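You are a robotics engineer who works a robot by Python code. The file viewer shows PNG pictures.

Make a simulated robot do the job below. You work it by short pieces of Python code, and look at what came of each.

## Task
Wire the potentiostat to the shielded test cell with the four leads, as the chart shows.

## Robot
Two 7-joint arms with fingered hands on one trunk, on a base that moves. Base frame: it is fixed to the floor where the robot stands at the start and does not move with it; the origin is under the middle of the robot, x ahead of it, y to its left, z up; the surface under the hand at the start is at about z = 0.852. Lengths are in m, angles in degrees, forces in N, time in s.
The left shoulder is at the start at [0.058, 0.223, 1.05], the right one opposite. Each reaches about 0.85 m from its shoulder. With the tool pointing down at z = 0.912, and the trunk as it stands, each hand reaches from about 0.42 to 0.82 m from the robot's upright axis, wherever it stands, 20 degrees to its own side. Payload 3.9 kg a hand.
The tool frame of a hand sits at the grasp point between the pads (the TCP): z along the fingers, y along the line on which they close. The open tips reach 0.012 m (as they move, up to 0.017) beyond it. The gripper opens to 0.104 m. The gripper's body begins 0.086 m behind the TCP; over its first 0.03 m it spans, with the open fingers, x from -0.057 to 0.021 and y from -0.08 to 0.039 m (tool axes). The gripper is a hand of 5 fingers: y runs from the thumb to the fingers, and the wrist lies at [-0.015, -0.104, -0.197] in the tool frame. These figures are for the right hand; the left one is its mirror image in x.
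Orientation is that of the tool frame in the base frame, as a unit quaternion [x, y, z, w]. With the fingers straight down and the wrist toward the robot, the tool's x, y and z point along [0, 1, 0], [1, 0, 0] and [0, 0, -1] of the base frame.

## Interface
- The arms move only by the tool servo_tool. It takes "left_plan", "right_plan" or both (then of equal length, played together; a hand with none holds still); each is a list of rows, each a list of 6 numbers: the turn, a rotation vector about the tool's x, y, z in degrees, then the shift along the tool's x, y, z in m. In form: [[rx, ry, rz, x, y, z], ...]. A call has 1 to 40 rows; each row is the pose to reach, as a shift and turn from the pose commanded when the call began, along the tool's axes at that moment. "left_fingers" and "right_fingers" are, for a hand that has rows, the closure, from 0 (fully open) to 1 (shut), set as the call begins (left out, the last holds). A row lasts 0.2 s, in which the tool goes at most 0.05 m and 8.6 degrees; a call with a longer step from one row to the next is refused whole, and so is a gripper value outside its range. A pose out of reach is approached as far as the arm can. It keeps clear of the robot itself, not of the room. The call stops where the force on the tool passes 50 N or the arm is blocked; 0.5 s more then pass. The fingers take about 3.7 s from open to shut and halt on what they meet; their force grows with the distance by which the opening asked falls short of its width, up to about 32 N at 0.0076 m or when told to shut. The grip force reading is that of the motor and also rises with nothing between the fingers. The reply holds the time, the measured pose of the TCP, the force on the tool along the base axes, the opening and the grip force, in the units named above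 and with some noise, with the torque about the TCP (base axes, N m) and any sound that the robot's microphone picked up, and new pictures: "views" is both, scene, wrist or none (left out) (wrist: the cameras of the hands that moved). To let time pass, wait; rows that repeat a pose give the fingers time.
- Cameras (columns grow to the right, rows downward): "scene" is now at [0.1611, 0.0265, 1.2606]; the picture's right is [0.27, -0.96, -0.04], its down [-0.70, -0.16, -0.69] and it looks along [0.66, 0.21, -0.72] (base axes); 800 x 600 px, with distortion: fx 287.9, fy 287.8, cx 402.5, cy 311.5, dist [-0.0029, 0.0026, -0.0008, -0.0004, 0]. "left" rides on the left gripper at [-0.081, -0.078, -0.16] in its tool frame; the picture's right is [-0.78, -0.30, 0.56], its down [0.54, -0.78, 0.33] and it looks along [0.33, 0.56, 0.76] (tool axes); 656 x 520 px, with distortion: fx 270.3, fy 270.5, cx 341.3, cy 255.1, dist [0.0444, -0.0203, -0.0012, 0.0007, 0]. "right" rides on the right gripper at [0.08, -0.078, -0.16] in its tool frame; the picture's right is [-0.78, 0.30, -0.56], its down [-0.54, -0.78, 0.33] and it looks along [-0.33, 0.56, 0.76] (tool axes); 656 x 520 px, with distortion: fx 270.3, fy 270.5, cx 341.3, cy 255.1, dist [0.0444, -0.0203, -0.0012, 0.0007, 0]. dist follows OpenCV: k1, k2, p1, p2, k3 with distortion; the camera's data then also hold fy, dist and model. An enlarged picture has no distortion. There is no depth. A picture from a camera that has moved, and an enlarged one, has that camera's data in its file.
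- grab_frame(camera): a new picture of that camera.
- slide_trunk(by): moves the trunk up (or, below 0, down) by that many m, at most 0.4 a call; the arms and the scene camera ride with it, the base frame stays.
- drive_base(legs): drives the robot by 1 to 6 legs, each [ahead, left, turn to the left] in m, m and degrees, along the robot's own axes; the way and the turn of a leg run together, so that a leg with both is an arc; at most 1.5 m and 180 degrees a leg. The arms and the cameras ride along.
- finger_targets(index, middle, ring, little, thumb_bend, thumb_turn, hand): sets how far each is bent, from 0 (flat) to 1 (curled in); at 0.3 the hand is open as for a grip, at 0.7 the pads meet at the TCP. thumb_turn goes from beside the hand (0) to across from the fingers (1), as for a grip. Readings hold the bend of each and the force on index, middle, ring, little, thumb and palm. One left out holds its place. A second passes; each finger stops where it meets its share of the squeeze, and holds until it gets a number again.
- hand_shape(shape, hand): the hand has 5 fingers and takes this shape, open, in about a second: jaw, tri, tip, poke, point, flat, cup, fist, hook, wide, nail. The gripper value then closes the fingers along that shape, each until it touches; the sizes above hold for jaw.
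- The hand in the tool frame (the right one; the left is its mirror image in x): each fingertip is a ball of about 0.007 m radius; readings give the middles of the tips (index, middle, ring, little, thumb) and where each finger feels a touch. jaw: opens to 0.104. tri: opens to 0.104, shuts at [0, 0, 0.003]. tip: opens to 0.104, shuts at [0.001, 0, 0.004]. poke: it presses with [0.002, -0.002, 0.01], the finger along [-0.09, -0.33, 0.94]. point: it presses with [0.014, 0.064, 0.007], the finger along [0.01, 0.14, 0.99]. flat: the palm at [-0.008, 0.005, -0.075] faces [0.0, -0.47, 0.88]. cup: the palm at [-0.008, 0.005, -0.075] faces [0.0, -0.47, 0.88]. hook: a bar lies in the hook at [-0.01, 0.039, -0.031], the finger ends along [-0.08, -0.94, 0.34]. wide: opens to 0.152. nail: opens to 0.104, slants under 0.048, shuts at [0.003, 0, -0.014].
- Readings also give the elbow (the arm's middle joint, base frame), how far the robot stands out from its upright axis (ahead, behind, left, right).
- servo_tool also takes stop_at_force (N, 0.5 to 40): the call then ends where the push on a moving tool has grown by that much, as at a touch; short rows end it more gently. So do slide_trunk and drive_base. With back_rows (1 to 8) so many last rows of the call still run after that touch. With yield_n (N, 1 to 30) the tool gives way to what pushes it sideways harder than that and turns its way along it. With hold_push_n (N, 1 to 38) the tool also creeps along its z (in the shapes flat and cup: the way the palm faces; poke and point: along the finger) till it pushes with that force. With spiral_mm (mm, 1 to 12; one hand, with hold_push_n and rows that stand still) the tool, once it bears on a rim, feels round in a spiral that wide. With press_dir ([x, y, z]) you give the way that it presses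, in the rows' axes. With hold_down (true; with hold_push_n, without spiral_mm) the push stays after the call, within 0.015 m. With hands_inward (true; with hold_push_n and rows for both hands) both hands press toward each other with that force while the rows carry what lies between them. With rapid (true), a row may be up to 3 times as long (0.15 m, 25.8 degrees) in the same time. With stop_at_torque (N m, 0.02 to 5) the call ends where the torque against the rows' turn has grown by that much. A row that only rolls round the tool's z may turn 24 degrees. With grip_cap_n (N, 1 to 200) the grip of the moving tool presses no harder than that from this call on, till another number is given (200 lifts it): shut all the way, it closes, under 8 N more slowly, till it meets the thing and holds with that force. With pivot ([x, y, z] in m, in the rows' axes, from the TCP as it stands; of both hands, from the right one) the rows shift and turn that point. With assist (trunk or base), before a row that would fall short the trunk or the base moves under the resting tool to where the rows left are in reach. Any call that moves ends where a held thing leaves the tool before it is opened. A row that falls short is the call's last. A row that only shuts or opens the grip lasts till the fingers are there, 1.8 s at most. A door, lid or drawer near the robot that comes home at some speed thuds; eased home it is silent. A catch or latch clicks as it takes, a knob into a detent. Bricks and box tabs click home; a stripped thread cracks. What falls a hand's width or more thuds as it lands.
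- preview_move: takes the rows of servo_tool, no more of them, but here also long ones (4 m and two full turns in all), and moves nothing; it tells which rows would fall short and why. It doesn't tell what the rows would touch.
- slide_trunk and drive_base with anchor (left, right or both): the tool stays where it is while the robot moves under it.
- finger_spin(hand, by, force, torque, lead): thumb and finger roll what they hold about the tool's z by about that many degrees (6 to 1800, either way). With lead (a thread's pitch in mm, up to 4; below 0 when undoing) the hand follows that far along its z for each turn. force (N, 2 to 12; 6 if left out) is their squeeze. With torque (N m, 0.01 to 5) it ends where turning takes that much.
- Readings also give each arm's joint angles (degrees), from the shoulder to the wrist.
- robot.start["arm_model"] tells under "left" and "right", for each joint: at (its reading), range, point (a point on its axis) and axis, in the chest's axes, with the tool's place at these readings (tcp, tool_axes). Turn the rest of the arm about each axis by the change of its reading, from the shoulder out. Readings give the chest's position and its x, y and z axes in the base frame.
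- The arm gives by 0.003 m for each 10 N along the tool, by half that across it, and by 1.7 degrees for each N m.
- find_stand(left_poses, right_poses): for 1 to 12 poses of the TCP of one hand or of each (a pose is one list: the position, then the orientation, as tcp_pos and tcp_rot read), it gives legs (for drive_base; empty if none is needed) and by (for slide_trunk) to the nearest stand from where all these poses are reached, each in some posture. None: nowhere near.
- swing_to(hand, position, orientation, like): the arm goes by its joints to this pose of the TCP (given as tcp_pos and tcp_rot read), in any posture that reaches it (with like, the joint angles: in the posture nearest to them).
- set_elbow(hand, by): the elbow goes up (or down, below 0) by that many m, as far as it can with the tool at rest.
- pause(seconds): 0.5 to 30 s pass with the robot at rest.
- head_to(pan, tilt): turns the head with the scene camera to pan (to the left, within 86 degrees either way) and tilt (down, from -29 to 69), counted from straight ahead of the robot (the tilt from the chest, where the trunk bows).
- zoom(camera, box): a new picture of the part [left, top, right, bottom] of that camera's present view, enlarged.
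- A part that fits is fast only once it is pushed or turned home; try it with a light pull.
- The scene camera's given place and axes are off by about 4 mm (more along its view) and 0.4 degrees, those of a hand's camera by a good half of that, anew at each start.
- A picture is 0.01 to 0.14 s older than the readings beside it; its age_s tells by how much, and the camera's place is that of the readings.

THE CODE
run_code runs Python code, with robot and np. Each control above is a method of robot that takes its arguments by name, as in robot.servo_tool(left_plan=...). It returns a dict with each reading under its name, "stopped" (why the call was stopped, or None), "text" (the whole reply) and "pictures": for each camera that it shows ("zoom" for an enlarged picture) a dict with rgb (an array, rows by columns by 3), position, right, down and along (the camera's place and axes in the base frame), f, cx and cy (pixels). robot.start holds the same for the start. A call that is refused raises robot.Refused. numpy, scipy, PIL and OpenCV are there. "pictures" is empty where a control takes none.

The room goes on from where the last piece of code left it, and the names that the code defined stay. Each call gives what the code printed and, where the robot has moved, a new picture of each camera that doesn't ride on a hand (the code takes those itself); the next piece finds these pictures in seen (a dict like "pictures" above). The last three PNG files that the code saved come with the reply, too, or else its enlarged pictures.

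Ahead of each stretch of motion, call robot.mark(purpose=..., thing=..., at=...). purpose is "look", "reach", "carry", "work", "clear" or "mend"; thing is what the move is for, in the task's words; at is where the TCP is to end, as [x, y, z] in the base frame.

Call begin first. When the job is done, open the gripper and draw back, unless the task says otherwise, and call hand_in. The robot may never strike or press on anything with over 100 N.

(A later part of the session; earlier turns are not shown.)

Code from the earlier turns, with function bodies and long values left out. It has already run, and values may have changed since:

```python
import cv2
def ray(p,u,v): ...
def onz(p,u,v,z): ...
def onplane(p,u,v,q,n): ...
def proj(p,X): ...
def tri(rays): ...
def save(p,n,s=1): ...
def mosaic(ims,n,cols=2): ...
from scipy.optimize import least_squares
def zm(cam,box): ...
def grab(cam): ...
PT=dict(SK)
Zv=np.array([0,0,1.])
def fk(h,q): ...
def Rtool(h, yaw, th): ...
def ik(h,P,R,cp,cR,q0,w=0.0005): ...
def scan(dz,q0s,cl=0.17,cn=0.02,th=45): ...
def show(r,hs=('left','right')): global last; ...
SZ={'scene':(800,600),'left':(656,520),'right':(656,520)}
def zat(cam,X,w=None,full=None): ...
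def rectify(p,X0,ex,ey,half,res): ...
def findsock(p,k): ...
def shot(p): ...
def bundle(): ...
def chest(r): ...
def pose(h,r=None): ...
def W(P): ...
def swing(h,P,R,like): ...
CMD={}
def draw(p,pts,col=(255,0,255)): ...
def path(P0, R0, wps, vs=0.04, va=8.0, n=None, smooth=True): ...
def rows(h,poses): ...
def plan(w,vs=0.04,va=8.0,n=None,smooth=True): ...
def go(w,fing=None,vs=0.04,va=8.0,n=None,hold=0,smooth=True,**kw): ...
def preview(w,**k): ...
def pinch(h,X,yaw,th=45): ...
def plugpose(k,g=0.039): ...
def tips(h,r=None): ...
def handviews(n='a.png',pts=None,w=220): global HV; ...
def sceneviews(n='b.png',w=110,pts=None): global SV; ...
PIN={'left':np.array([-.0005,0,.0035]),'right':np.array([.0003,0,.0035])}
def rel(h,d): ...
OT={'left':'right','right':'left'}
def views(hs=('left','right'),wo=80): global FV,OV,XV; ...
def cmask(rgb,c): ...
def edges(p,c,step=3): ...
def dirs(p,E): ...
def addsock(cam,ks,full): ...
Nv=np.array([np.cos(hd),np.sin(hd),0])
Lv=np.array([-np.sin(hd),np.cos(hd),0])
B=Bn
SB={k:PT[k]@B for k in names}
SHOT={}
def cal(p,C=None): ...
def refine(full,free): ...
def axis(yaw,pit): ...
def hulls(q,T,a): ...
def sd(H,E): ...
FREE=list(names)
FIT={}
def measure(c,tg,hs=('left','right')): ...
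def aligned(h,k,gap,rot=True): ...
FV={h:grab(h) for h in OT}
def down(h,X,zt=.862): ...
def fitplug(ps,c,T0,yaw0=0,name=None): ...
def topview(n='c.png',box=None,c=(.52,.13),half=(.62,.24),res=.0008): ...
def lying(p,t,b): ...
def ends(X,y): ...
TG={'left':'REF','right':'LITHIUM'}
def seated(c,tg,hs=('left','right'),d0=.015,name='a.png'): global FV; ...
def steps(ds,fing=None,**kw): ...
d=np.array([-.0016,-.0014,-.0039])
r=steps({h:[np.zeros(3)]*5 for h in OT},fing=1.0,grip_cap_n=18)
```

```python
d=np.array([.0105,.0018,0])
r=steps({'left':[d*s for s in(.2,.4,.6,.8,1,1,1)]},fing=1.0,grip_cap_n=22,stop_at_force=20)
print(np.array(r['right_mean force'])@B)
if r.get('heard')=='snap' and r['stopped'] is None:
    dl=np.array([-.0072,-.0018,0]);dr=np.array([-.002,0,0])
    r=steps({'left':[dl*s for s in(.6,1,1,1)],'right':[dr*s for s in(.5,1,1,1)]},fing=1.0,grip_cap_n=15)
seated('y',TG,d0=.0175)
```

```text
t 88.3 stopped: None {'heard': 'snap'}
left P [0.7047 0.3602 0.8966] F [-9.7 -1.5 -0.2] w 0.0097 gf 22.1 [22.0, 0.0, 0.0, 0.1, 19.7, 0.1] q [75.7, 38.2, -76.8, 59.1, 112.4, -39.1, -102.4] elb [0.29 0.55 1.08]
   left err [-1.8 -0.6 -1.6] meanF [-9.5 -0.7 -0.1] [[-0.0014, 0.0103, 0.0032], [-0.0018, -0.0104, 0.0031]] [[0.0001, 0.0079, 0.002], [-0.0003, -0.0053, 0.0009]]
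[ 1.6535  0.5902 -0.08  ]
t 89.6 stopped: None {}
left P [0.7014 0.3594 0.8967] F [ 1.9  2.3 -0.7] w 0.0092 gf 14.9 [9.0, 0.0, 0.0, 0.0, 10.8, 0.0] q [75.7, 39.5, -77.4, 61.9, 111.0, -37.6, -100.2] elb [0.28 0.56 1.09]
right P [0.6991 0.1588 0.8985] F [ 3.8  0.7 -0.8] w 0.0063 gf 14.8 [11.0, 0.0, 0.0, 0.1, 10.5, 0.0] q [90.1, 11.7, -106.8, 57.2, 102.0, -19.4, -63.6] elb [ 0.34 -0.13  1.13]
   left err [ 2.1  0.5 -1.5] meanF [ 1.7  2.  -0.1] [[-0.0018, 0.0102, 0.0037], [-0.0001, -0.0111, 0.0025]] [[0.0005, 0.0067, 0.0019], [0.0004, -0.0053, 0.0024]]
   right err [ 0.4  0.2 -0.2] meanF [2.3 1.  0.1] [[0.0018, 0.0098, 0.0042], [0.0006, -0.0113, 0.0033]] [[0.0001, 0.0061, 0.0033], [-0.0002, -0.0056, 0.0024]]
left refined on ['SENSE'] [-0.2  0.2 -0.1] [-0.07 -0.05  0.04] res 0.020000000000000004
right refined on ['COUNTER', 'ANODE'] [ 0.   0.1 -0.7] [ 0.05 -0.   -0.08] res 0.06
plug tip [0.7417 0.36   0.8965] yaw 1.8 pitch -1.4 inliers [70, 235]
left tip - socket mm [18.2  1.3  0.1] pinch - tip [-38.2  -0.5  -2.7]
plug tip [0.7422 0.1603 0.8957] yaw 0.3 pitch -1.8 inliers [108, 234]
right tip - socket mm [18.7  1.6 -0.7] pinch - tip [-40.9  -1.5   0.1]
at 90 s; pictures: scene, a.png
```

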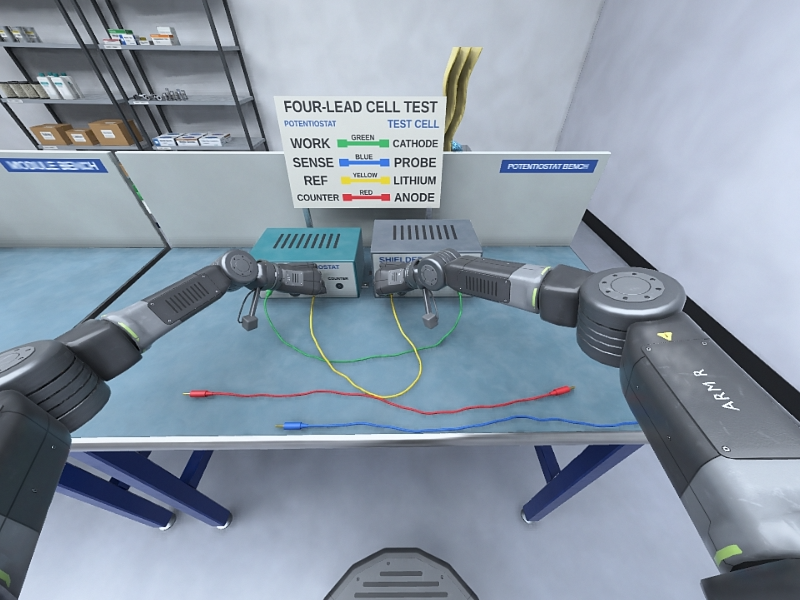

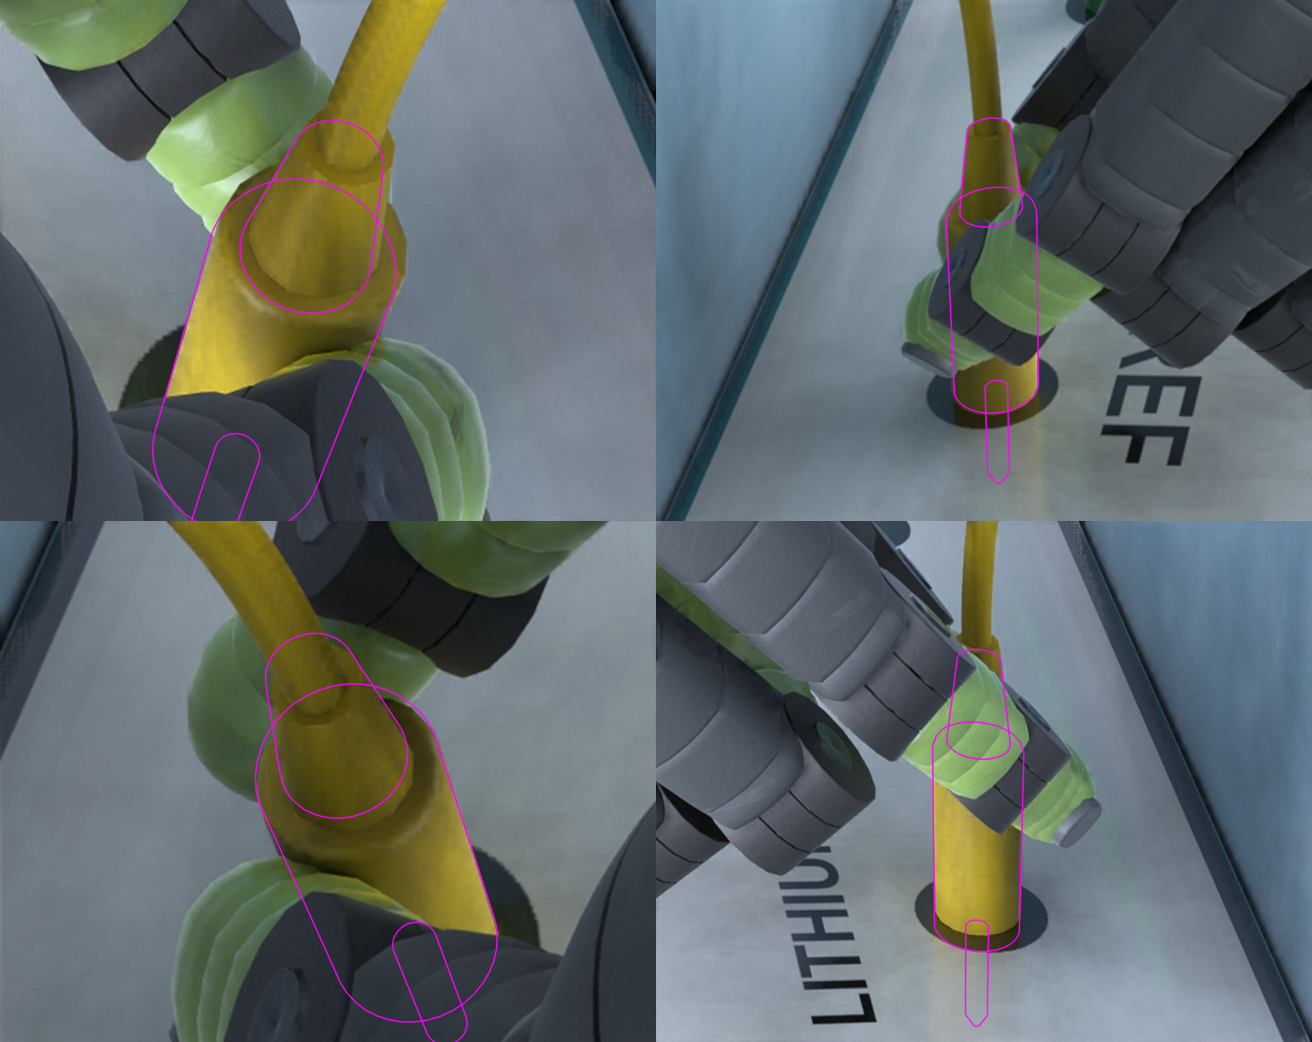

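```python
robot.mark(purpose='clear',thing='yellow lead',at=W([.68,.158,.93]))
r=steps({h:[np.zeros(3)] for h in OT},fing=.75)
seated('y',TG,d0=.0175)
topview(box=[160,150,740,520])
ZY={'L':zm('scene',[166,369,232,419]),'R':zm('scene',[528,366,594,416])}
mosaic([ZY[k]['rgb'] for k in ZY],'b.png')
```

```text
t 91.4 stopped: None {}
left P [0.7004 0.3585 0.8976] F [-0.2  0.6  0.3] w 0.0275 gf 0.1 [0.0, 0.0, 0.0, 0.1, 0.0, 0.0] q [75.7, 39.4, -77.3, 61.7, 111.2, -37.8, -100.4] elb [0.28 0.55 1.08]
right P [0.6979 0.1593 0.8985] F [ 0.2 -0.6  0.6] w 0.0254 gf 0.0 [0.0, 0.0, 0.0, 0.0, 0.0, 0.1] q [89.7, 11.7, -106.1, 56.8, 102.5, -19.7, -64.2] elb [ 0.35 -0.14  1.13]
   left err [ 1.  -0.5 -0.6] meanF [ 0.6  0.6 -0.8] [[-0.0012, 0.0199, 0.0042], [-0.0007, -0.02, 0.0029]] [0, 0]
   right err [-0.8  0.7 -0.2] meanF [ 0.2  0.1 -2.2] [[0.0003, 0.0201, 0.0032], [-0.0002, -0.0212, 0.0029]] [0, 0]
left refined on ['SENSE'] [ 0.1  0.1 -0.1] [-0.05  0.02 -0.  ] res 0.010000000000000002
right refined on ['COUNTER', 'ANODE'] [ 0.1  0.2 -0.3] [-0.04 -0.01 -0.1 ] res 0.03
plug tip [0.7412 0.3591 0.8972] yaw 1.0 pitch 0.2 inliers [180, 255]
left tip - socket mm [17.7  0.4  0.8] pinch - tip [-38.8  -0.6  -2.5]
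plug tip [0.7404 0.1583 0.8972] yaw -0.1 pitch -0.1 inliers [152, 283]
right tip - socket mm [16.8 -0.4  0.8] pinch - tip [-40.3   0.9  -1.5]
at 91 s; pictures: scene, a.png, c.png, b.png
```

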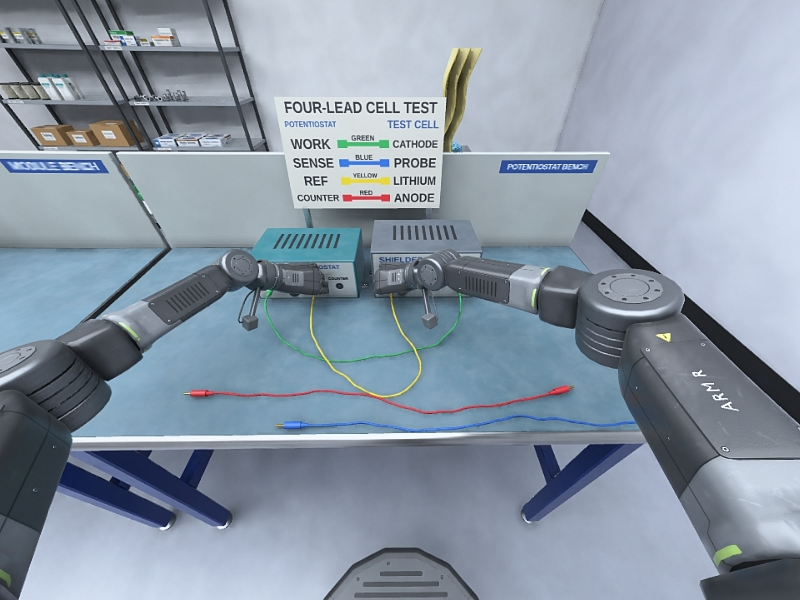

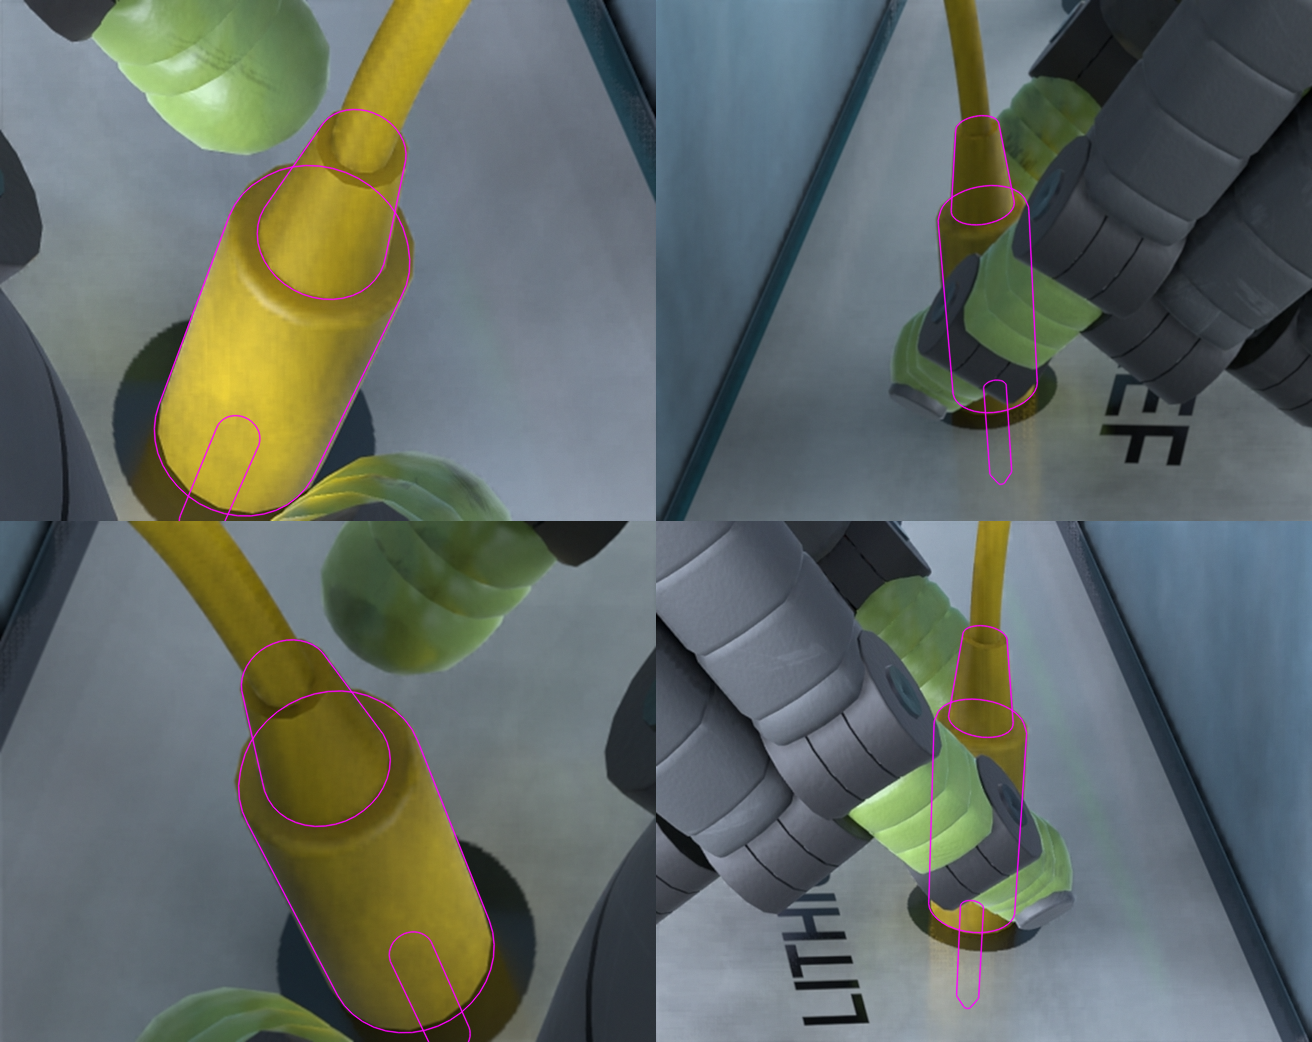

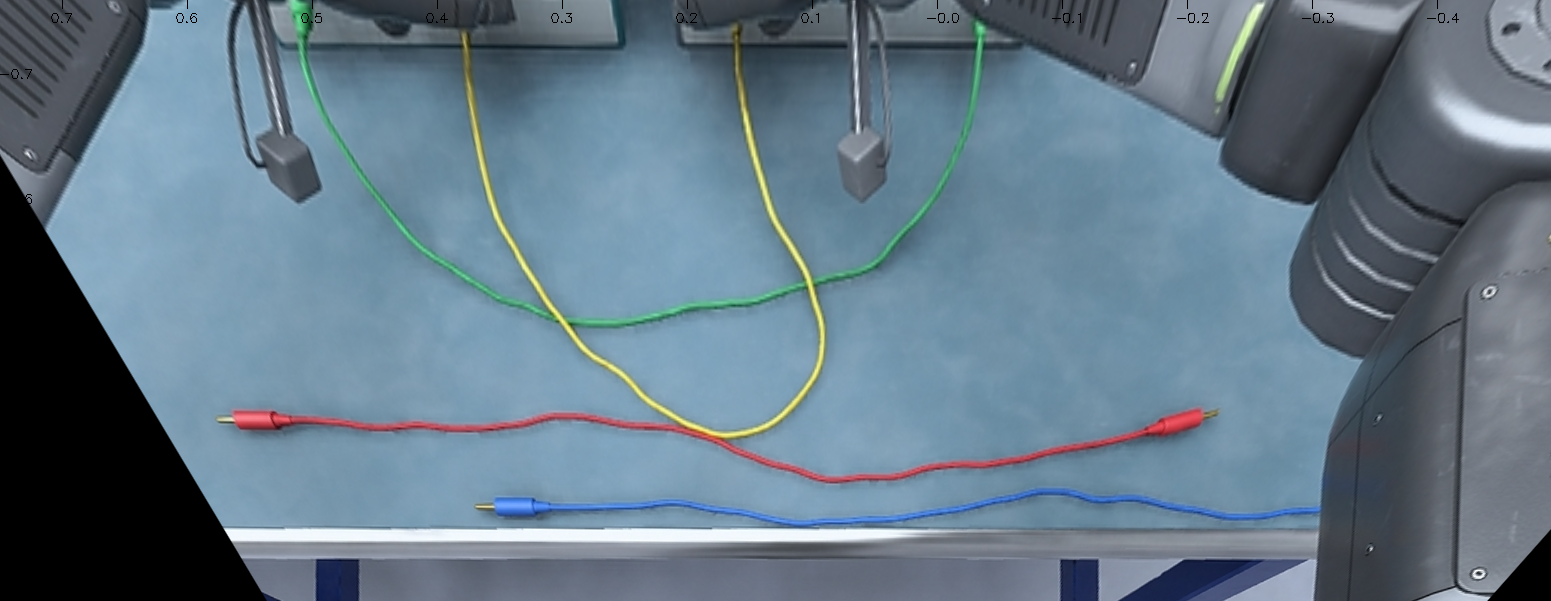

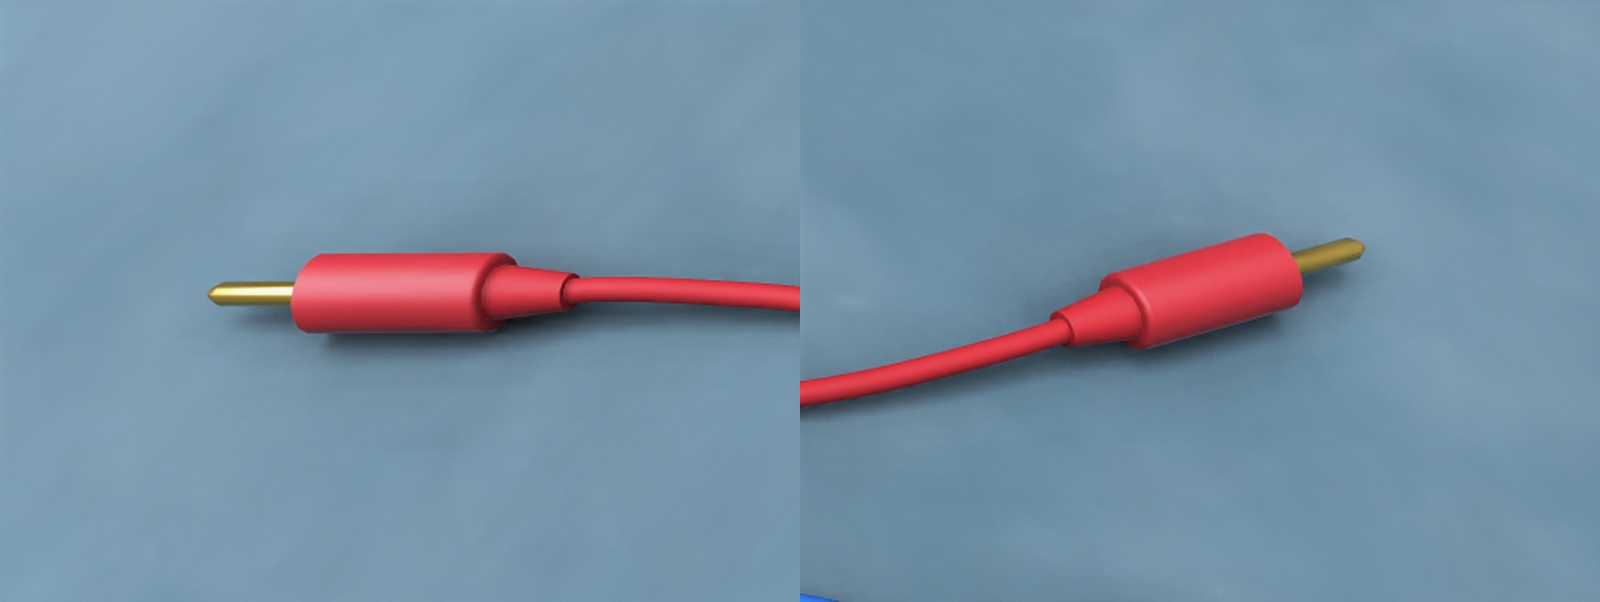

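```python
XL,yl=lying(ZY['L'],(207,295),(570,291));XR,yr=lying(ZY['R'],(1365-800,246),(1063-800,329));print(XL,yl,XR,yr)
robot.mark(purpose='reach',thing='red lead',at=W(XR))
w={'left':[rel('left',[-.012,0,.03]),pinch('left',[.56,.45,.94],45),pinch('left',XL+[0,0,.015],yl)],'right':[rel('right',[-.012,0,.03]),pinch('right',[.56,-.02,.94],-36),pinch('right',XR+[0,0,.015],yr)]}
pl=plan(w,n=16);t=robot.preview_move(**{h+'_plan':rows(h,pl[h]) for h in w})['text'];print(t)
assert t.startswith('every row')
r=go(w,n=16,hold=1)
print(tips('left'),XL,tips('right'),XR)
def single(h,c,X,y):
    # plug lying on the bench, from this hand's camera alone (height and pitch fixed)
    p=zat(h,B@(X+.005*axis(np.radians(y),0)),90);q=cal(p);E=edges(p,c,2);sc=np.dot(B@X-q['position'],q['along'])/q['f']*1000
    def mk(x):a=axis(x[2]/30,0);return np.array([x[0]/1000,x[1]/1000,.8586])+.039*a,a
    f=lambda x:(np.min([sd(H,E) for H in hulls(q,*mk(x))],0)+.5)*sc
    x=np.array([X[0]*1000,X[1]*1000,np.radians(y)*30])
    for fs in(1,.4,.2):x=least_squares(f,x,loss='arctan',f_scale=fs).x
    im=p['rgb'].copy()
    for H in hulls(q,*mk(x)):cv2.polylines(im,[(H*8).astype(np.int32)],True,(0,255,255),1,cv2.LINE_AA,3)
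    print(h,'seen at',x[:2]/1000,np.degrees(x[2]/30),'vs',X[:2],y);return im
mosaic([single('left','r',XL,yl),single('right','r',XR,yr)],'a.png')
save(zm('scene',[255,240,475,330]),'b.png')
```

```text
len 0.06045295233141994
len 0.06052739100612913
[0.4223 0.5355 0.8585] 90.01550350955347 [ 0.4189 -0.1861  0.8585] -75.24698022897955
every row is in reach
left fingertips at the last pose, as now bent (base frame): [[0.305, 0.624, 0.873], [0.289, 0.589, 0.916], [0.284, 0.593, 0.933], [0.283, 0.595, 0.947], [0.265, 0.614, 0.874]]
right fingertips at the last pose, as now bent (base frame): [[0.47, -0.074, 0.875], [0.435, -0.06, 0.918], [0.434, -0.065, 0.936], [0.434, -0.069, 0.948], [0.432, -0.094, 0.876]]
t 95.8 stopped: None {}
left P [0.4223 0.5338 0.8743] F [-0.5  0.1  0.2] w 0.0275 gf 0.1 [0.0, 0.0, 0.0, 0.0, 0.0, 0.1] q [67.4, 66.8, -89.0, 126.3, 14.7, -95.7, 49.7] elb [0.16 0.66 1.1 ]
right P [ 0.4192 -0.1828  0.8767] F [ 0.   0.1 -0.3] w 0.0251 gf 0.1 [0.0, 0.0, 0.0, 0.0, 0.0, 0.0] q [89.2, 58.8, -115.9, 132.2, 15.7, -90.9, 55.7] elb [ 0.21 -0.36  1.14]
   left err mm [ 0.1  0.4 -2. ] deg [ 0.2 -0.6  0.1]
   right err mm [0.9 1.2 0.5] deg [-0.1  0.5  0.3]
   extra {"left joints allow a turn about the tool's z of": [240.0, -30.0], "right joints allow a turn about the tool's z of": [30.0, -250.0]}
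[[0.4423 0.536  0.8707]
 [0.4024 0.5353 0.8716]] [0.4223 0.5355 0.8585] [[ 0.4399 -0.1802  0.8733]
 [ 0.3993 -0.19    0.8749]] [ 0.4189 -0.1861  0.8585]
left seen at [0.4222 0.5364] 89.84245415942738 vs [0.4223 0.5355] 90.01550350955347
right seen at [ 0.4205 -0.1883] -75.03988745023251 vs [ 0.4189 -0.1861] -75.24698022897955
at 96 s; pictures: scene, a.png, b.png
```

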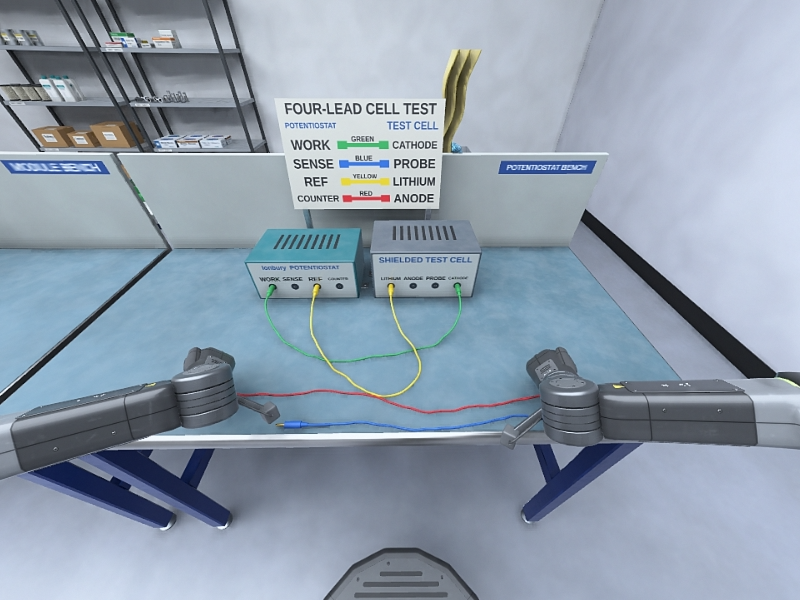

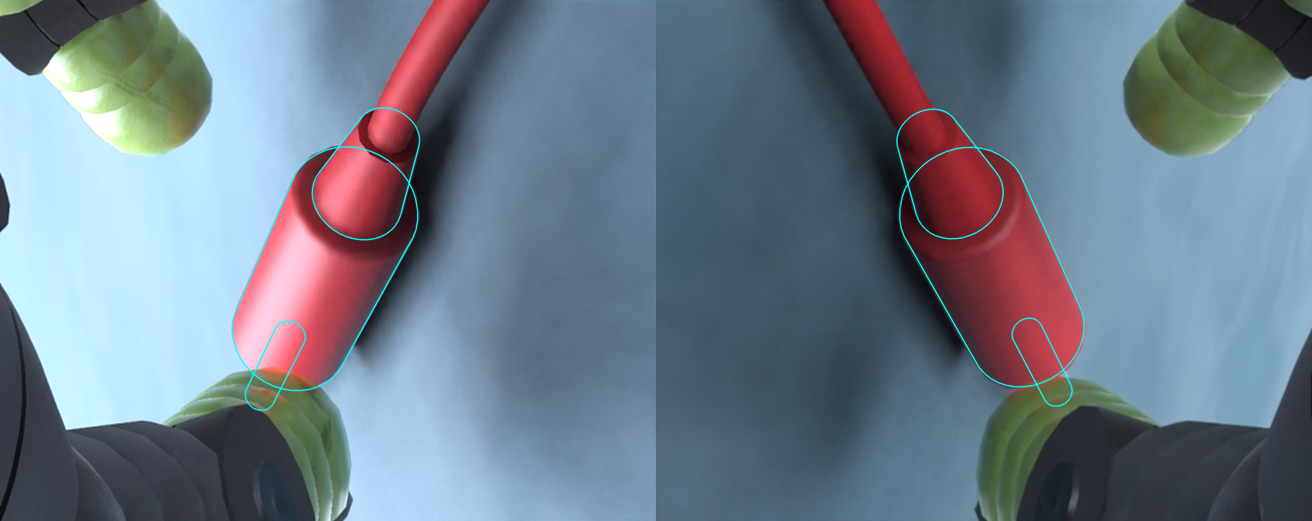

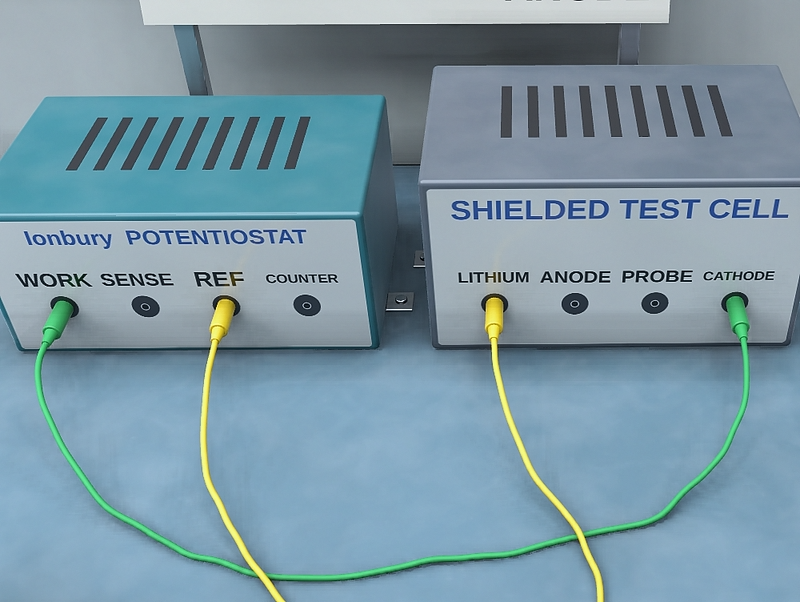

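```python
XR=XR+[.0007,-.0005,0]
r=go({'left':[down('left',XL,.867),down('left',XL,.8625)],'right':[down('right',XR,.867),down('right',XR,.8622)]},n=4,hold=2,stop_at_force=7)
print(tips('left'),XL,tips('right'),XR)
def settle(h):
    f=r[h+'_mean force'][2];z=pose(h)[0][2]
    return np.array([0,0,(f-1.6)*.0003 if f>.7 else -np.clip(z-.8622,.0005,.0012)])
r=steps({h:[settle(h)]*6 for h in OT},fing=1.0,grip_cap_n=13)
handviews(w=120)
```

```text
t 97.6 stopped: None {}
left P [0.4217 0.5315 0.8646] F [ 0.1  0.1 -1. ] w 0.0275 gf 0.0 [0.1, 0.0, 0.0, 0.0, 0.0, 0.0] q [66.0, 66.0, -89.6, 125.2, 13.3, -95.0, 50.8] elb [0.16 0.65 1.09]
right P [ 0.4189 -0.185   0.8644] F [-0.2 -0.1 -0.6] w 0.0251 gf 0.0 [0.0, 0.0, 0.0, 0.0, 0.0, 0.0] q [87.4, 58.8, -116.6, 131.0, 13.6, -89.9, 56.5] elb [ 0.2  -0.35  1.13]
   left err mm [-0.5 -1.4  0.1] deg [ 0.1 -0.4  0. ]
   right err mm [0.7 0.5 2.7] deg [-0.1  0.5  0.3]
   extra {'left_mean force': [0.08, 0.12, 0.17], 'right_mean force': [0.09, -0.23, 0.08], "left joints allow a turn about the tool's z of": [240.0, -30.0], "right joints allow a turn about the tool's z of": [30.0, -250.0]}
[[0.4416 0.5337 0.8609]
 [0.4017 0.5331 0.8619]] [0.4223 0.5355 0.8585] [[ 0.4396 -0.1825  0.861 ]
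 [ 0.399  -0.1923  0.8626]] [ 0.4196 -0.1866  0.8585]
t 99.3 stopped: None {}
left P [0.4214 0.532  0.8642] F [-1.1 -0.   1. ] w 0.0084 gf 6.3 [5.4, 0.0, 0.0, 0.0, 5.0, 0.1] q [65.9, 66.0, -89.6, 125.1, 13.2, -95.0, 50.8] elb [0.16 0.65 1.09]
right P [ 0.4191 -0.1851  0.8638] F [1.  0.4 2.5] w 0.0051 gf 13.3 [13.7, 0.0, 0.0, 0.0, 11.7, 0.1] q [87.2, 58.7, -116.6, 131.0, 13.2, -89.9, 56.7] elb [ 0.2  -0.36  1.13]
   left err [-0.8 -0.9  0.9] meanF [ 0.1 -0.1  0.9] [[-0.0008, 0.0096, 0.0038], [0.0006, -0.0147, 0.0026]] [[-0.0021, 0.0051, 0.0045], [-0.001, -0.0091, 0.0027]]
   right err [0.9 0.5 3.3] meanF [0.7 0.1 3. ] [[0.0014, 0.0114, 0.0051], [-0.0002, -0.0113, 0.0032]] [[0.0008, 0.0072, 0.006], [0.001, -0.006, 0.0033]]
at 99 s; pictures: scene, a.png
```

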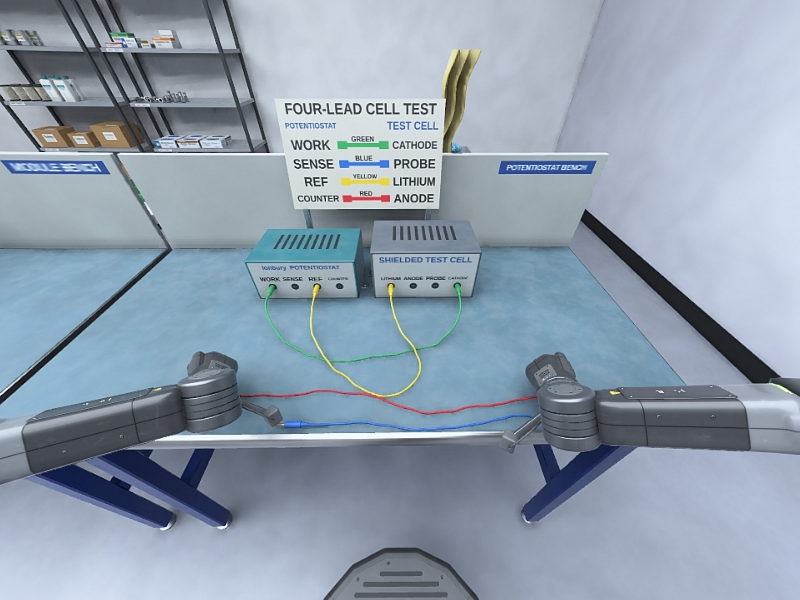

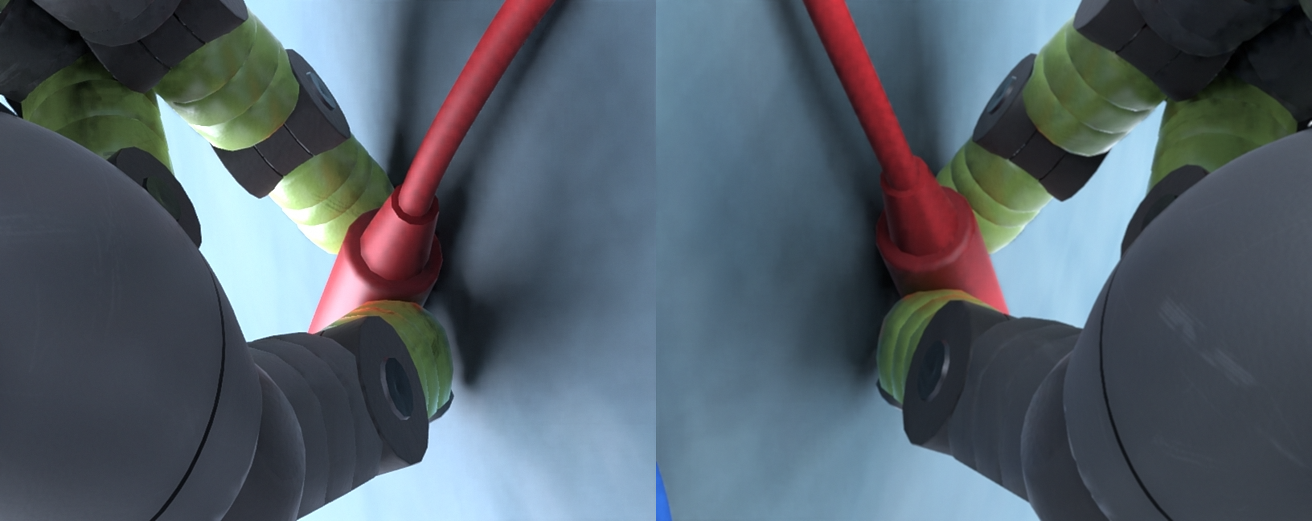

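```python
TG={'left':'COUNTER','right':'ANODE'}
robot.mark(purpose='carry',thing='red lead',at=W(SB['ANODE']-[.05,0,0]))
w={'left':[pinch('left',XL+[.004,-.006,.025],yl-4),pinch('left',[.57,.46,.945],45),pinch('left',[.64,.335,.935],10),pinch('left',SB['COUNTER']+[-.05,-.002,.003],0)],
   'right':[pinch('right',XR+[.004,.006,.025],yr+4),pinch('right',[.57,-.09,.945],-40),pinch('right',[.64,.055,.935],-9),pinch('right',SB['ANODE']+[-.05,0,.002],0)]}
pl=plan(w,n=20);t=robot.preview_move(**{h+'_plan':rows(h,pl[h]) for h in w})['text'];print(t[:200])
assert t.startswith('every row')
r=go(w,n=20,hold=2)
for h in OT:print(r[h+'_fingertips'][::4])
measure('r',TG)
```

```text
every row is in reach
left fingertips at the last pose, as now bent (base frame): [[0.588, 0.437, 0.899], [0.553, 0.441, 0.946], [0.557, 0.446, 0.963], [0.561, 0.448, 0.975], [0.583, 0.459, 0.9]]
righ
t 104.7 stopped: None {}
left P [0.6723 0.2976 0.9037] F [ 0.8  0.1 -0.1] w 0.008 gf 5.9 [5.2, 0.1, 0.0, 0.1, 5.3, 0.1] q [80.6, 40.4, -88.7, 74.8, 103.4, -27.1, -84.4] elb [0.28 0.56 1.1 ]
right P [0.6697 0.0987 0.8995] F [-0.1  0.1  0. ] w 0.0031 gf 6.4 [6.1, 0.0, 0.0, 0.1, 6.3, 0.1] q [109.6, 11.2, -145.8, 72.0, 67.0, 10.0, -1.2] elb [ 0.34 -0.14  1.24]
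   left err mm [0.9 0.9 1.5] deg [-0.  -0.5 -0.1]
   right err mm [-1.6  0.  -1.6] deg [0.  0.5 0.4]
   extra {'left_mean force': [0.27, 0.03, -0.51], 'left_touch': [[-0.0003, 0.0036, 0.0054], None, None, None, [-0.0006, -0.0077, 0.0042]], 'right_mean force': [0.15, 0.11, -0.32], 'right_touch': [[0.0015, 0.0061, 0.0056], None, None, None, [0.0018, -0.0063, 0.0053]], "left joints allow a turn about the tool's z of": [180.0, -10.0], "right joints allow a turn about the tool's z of": [0.0, 0.0]}
[[-0.0008, 0.0096, 0.0038], [0.0006, -0.0147, 0.0026]]
[[0.0014, 0.0114, 0.0051], [0.0007, -0.0121, 0.0031]]
left refined on ['ANODE'] [0.1 0.2 0. ] [-0.08  0.04 -0.  ] res 0.010000000000000002
right refined on ['PROBE'] [ 0.4  0.4 -0.2] [-0.13  0.1  -0.07] res 0.03
plug tip [0.7162 0.2981 0.898 ] yaw 0.2 pitch 1.5 inliers [180, 206]
left tip - socket mm [-7.4 -0.6  1.6] tip in tool [26.7 -0.5 35.3]
plug tip [0.7093 0.0968 0.8944] yaw -1.6 pitch 0.2 inliers [151, 257]
right tip - socket mm [-14.3  -1.9  -2.1] tip in tool [-24.6  -2.2  31.4]
at 105 s; pictures: scene, a.png
```

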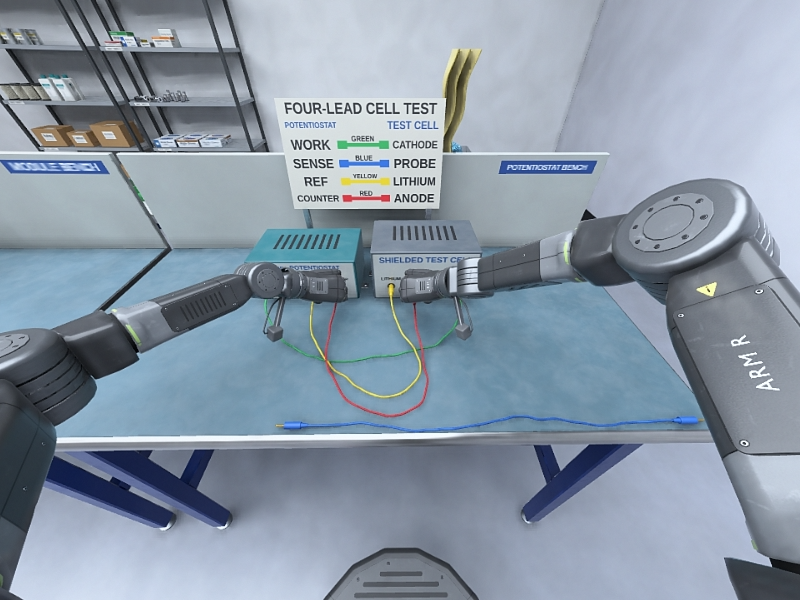

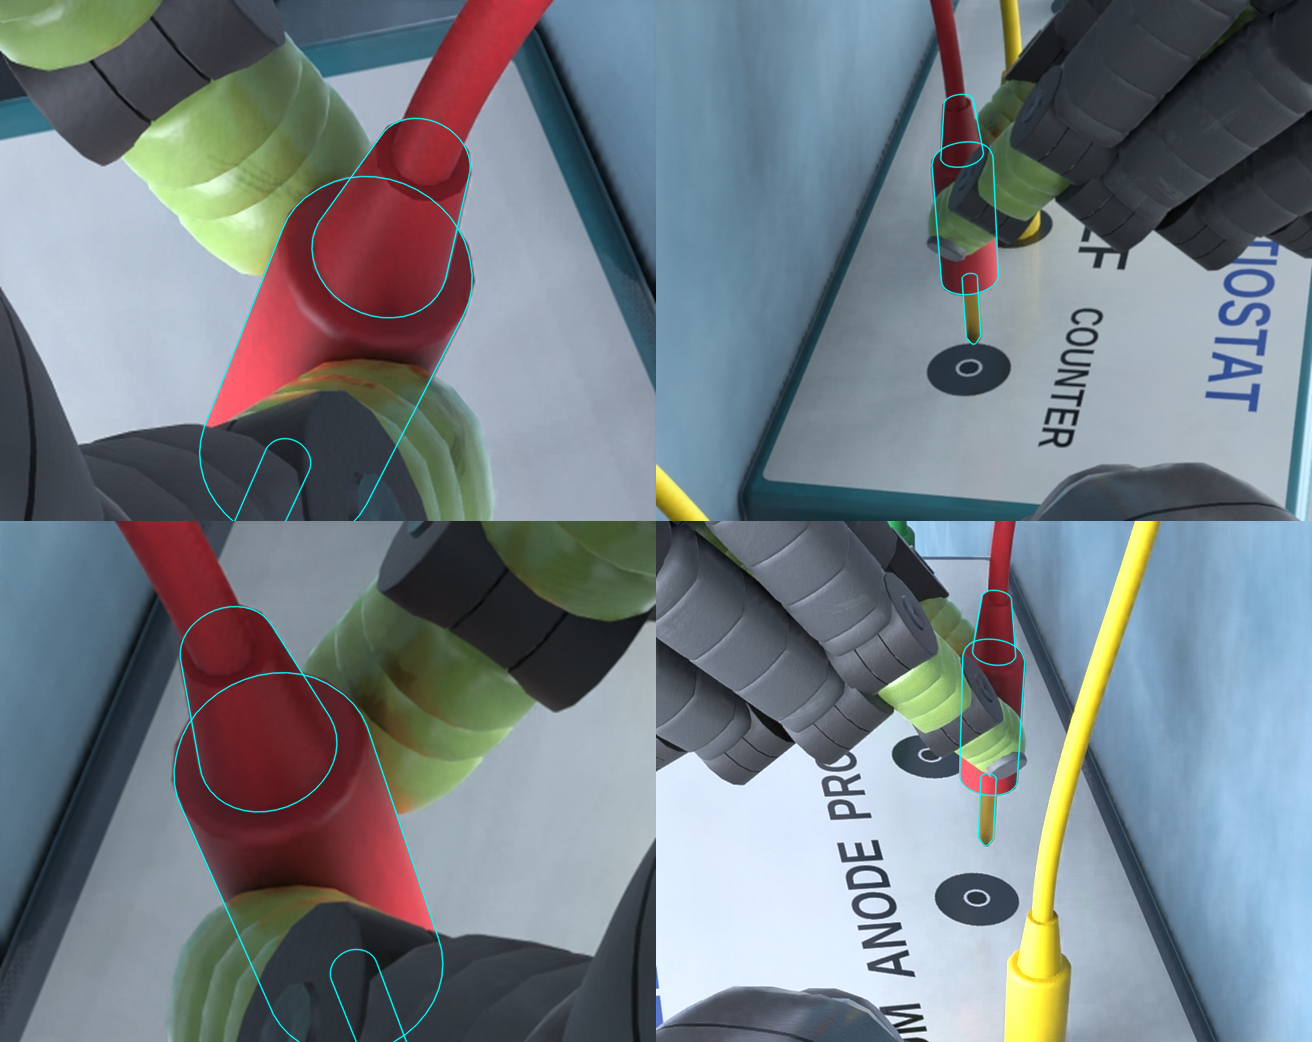

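```python
def findring(p,k):
    res=.0001;im,G=rectify(p,PT[k],-Lv,-Zv,(.013,.010),res);g=im.astype(np.float32).mean(2)
    yy,xx=np.mgrid[-55:56,-55:56];rr=np.hypot(xx,yy)*res;tp=np.exp(-((rr-.0028)/.0005)**2).astype(np.float32)
    m=cv2.matchTemplate(g,tp,cv2.TM_CCOEFF_NORMED);_,v,_,(x,y)=cv2.minMaxLoc(m);X=G[y+55,x+55]
    return X,proj(cal(p),X)[0],v
def refine(full,free):
    cam=full['cam'];ob=[];SHOT.pop(shot(full),None)
    for k in free:
        u,v=proj(cal(full),PT[k])[0]
        if not(8<u<SZ[cam][0]-8 and 8<v<SZ[cam][1]-8):continue
        p=zat(cam,PT[k],full=full);X,uv,v=findring(p,k)
        if v>.72:ob.append((k,p,uv,round(v,2)))
    if not ob: print(cam,'no sockets seen');return
    def f(x):
        r=[]
        for k,p,uv,_ in ob:
            o,d=ray(cal(p,x),*uv);r+=list(np.cross(PT[k]-o,d)/.0001)
        return np.array(r+list(x[:3]/.0004)+list(x[3:]/.002))
    s=least_squares(f,np.zeros(6),x_scale=.001);SHOT[shot(full)]=s.x
    print(cam,'refined on',[(o[0],o[3]) for o in ob],(s.x[:3]*1000).round(1),np.degrees(s.x[3:]).round(2))
measure('r',TG)
preview({h:[aligned(h,TG[h],.004),aligned(h,TG[h],-.026)] for h in OT},n=12)
```

```text
left refined on [('ANODE', 0.95), ('PROBE', 0.81)] [0.2 0.3 0. ] [-0.09  0.04 -0.04]
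right refined on [('COUNTER', 0.97), ('PROBE', 0.92)] [ 0.3  0.4 -0.6] [-0.08  0.09 -0.11]
plug tip [0.7159 0.2983 0.8978] yaw 0.2 pitch 1.4 inliers [184, 199]
left tip - socket mm [-7.6 -0.4  1.4] tip in tool [26.4 -0.8 35.2]
plug tip [0.7095 0.0969 0.8943] yaw -1.7 pitch 0.4 inliers [148, 224]
right tip - socket mm [-14.1  -1.8  -2.1] tip in tool [-24.7  -2.1  31.6]
12 rows: every row is in reach
left fingertips at the last pose, as now bent (base frame): [[0.621, 0.445, 0.899], [0.583, 0.448, 0.951], [0.589, 0.451, 0.966], [0.593, 0.454, 0.979], [0.615, 0.468, 0.9]]
right fingertips at the last pose, as now bent (base frame): [[0.668, 0.274, 0.899], [0.635, 0.251, 0.951], [0.642, 0.251, 0.968], [0.648, 0.252, 0.98], [0.673, 0.251, 0.9]]
at 105 s; pictures: scene, a.png
```

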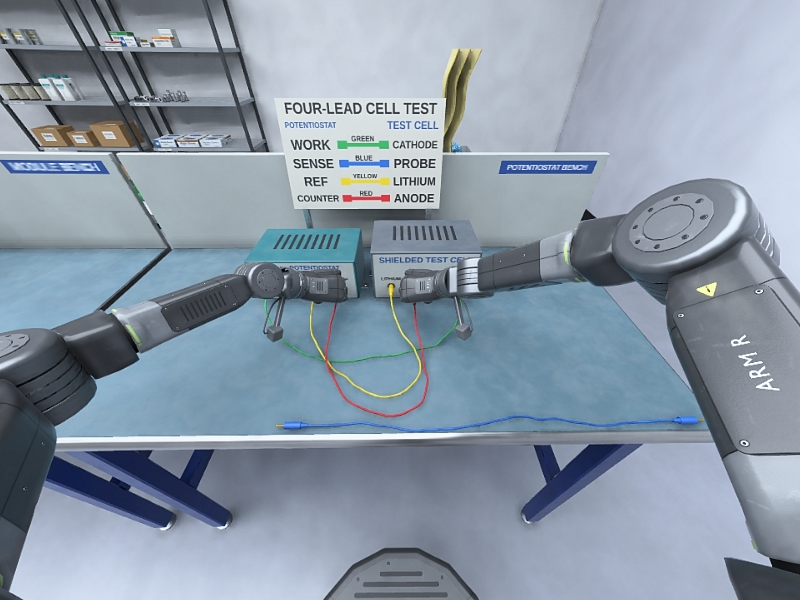

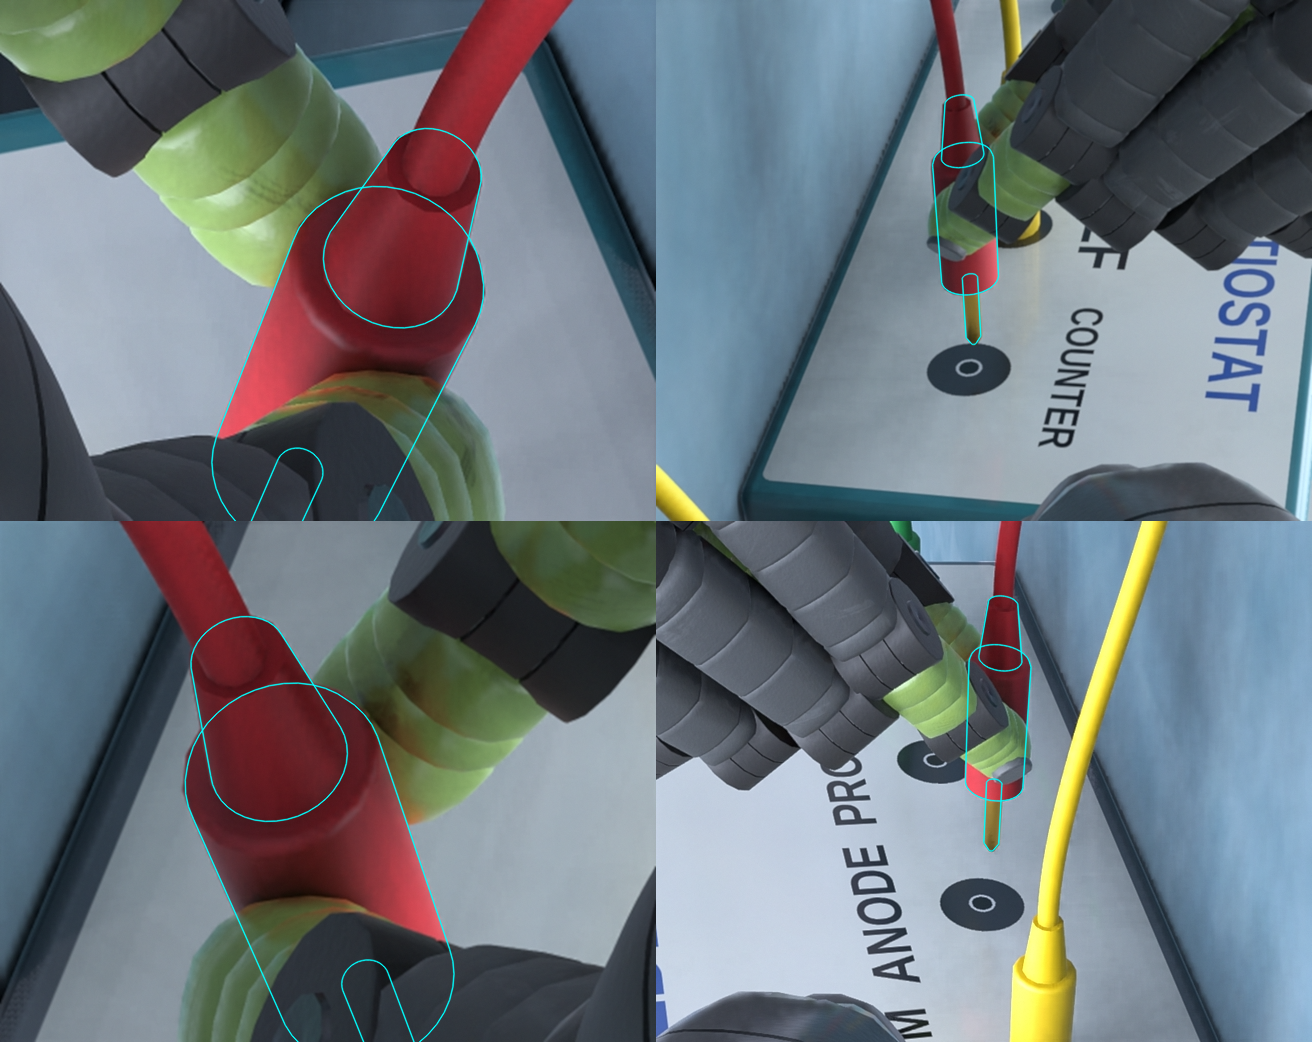

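```python
robot.mark(purpose='work',thing='red lead',at=W(SB['ANODE']-[.023,0,-.004]))
r=go({h:[aligned(h,TG[h],.005),aligned(h,TG[h],-.007)] for h in OT},n=8,hold=2,stop_at_force=4)
for h in OT:print(r[h+'_fingertips'][::4])
measure('r',TG)
```

```text
t 107.3 stopped: None {}
left P [0.6858 0.2974 0.9025] F [-1.6 -0.3  0.1] w 0.0085 gf 6.7 [5.0, 0.0, 0.0, 0.1, 5.2, 0.1] q [80.3, 37.6, -86.4, 69.1, 106.8, -30.8, -88.4] elb [0.29 0.54 1.1 ]
right P [0.6921 0.0986 0.9044] F [-0.9 -1.4  0.9] w 0.004 gf 11.1 [11.5, 0.1, 0.0, 0.0, 12.8, 0.0] q [107.8, 8.8, -147.0, 63.5, 46.2, 15.0, 20.6] elb [ 0.34 -0.13  1.22]
   left err mm [-0.3  0.1  0.6] deg [-0.3 -0.3  0.2]
   right err mm [-0.3 -0.7  0.9] deg [-0.1  0.5 -0. ]
   extra {'left_mean force': [-1.58, -1.06, -0.25], 'left_touch': [[-0.0018, 0.0049, 0.0061], None, None, None, [-0.0002, -0.0074, 0.0025]], 'right_mean force': [-2.61, -0.83, 0.04], 'right_touch': [[0.0056, 0.0056, 0.0054], None, None, None, [0.0022, -0.0076, 0.0051]], "left joints allow a turn about the tool's z of": [140.0, -20.0], "right joints allow a turn about the tool's z of": [120.0, 0.0]}
[[-0.0018, 0.0096, 0.0037], [0.0001, -0.0126, 0.0016]]
[[0.006, 0.0104, 0.0051], [0.0008, -0.0105, 0.0025]]
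left no sockets seen
right refined on [('PROBE', 0.92)] [ 0.3  0.2 -0.1] [-0.05  0.07 -0.04]
plug tip [0.7276 0.2988 0.8965] yaw 0.9 pitch -0.6 inliers [183, 160]
left tip - socket mm [4.  0.1 0.1] tip in tool [25.9 -1.4 33.3]
plug tip [0.729  0.0897 0.8925] yaw -23.2 pitch -10.4 inliers [88, 69]
right tip - socket mm [ 5.5 -9.  -3.9] tip in tool [-18.  -10.   34.1]
at 108 s; pictures: scene, a.png
```

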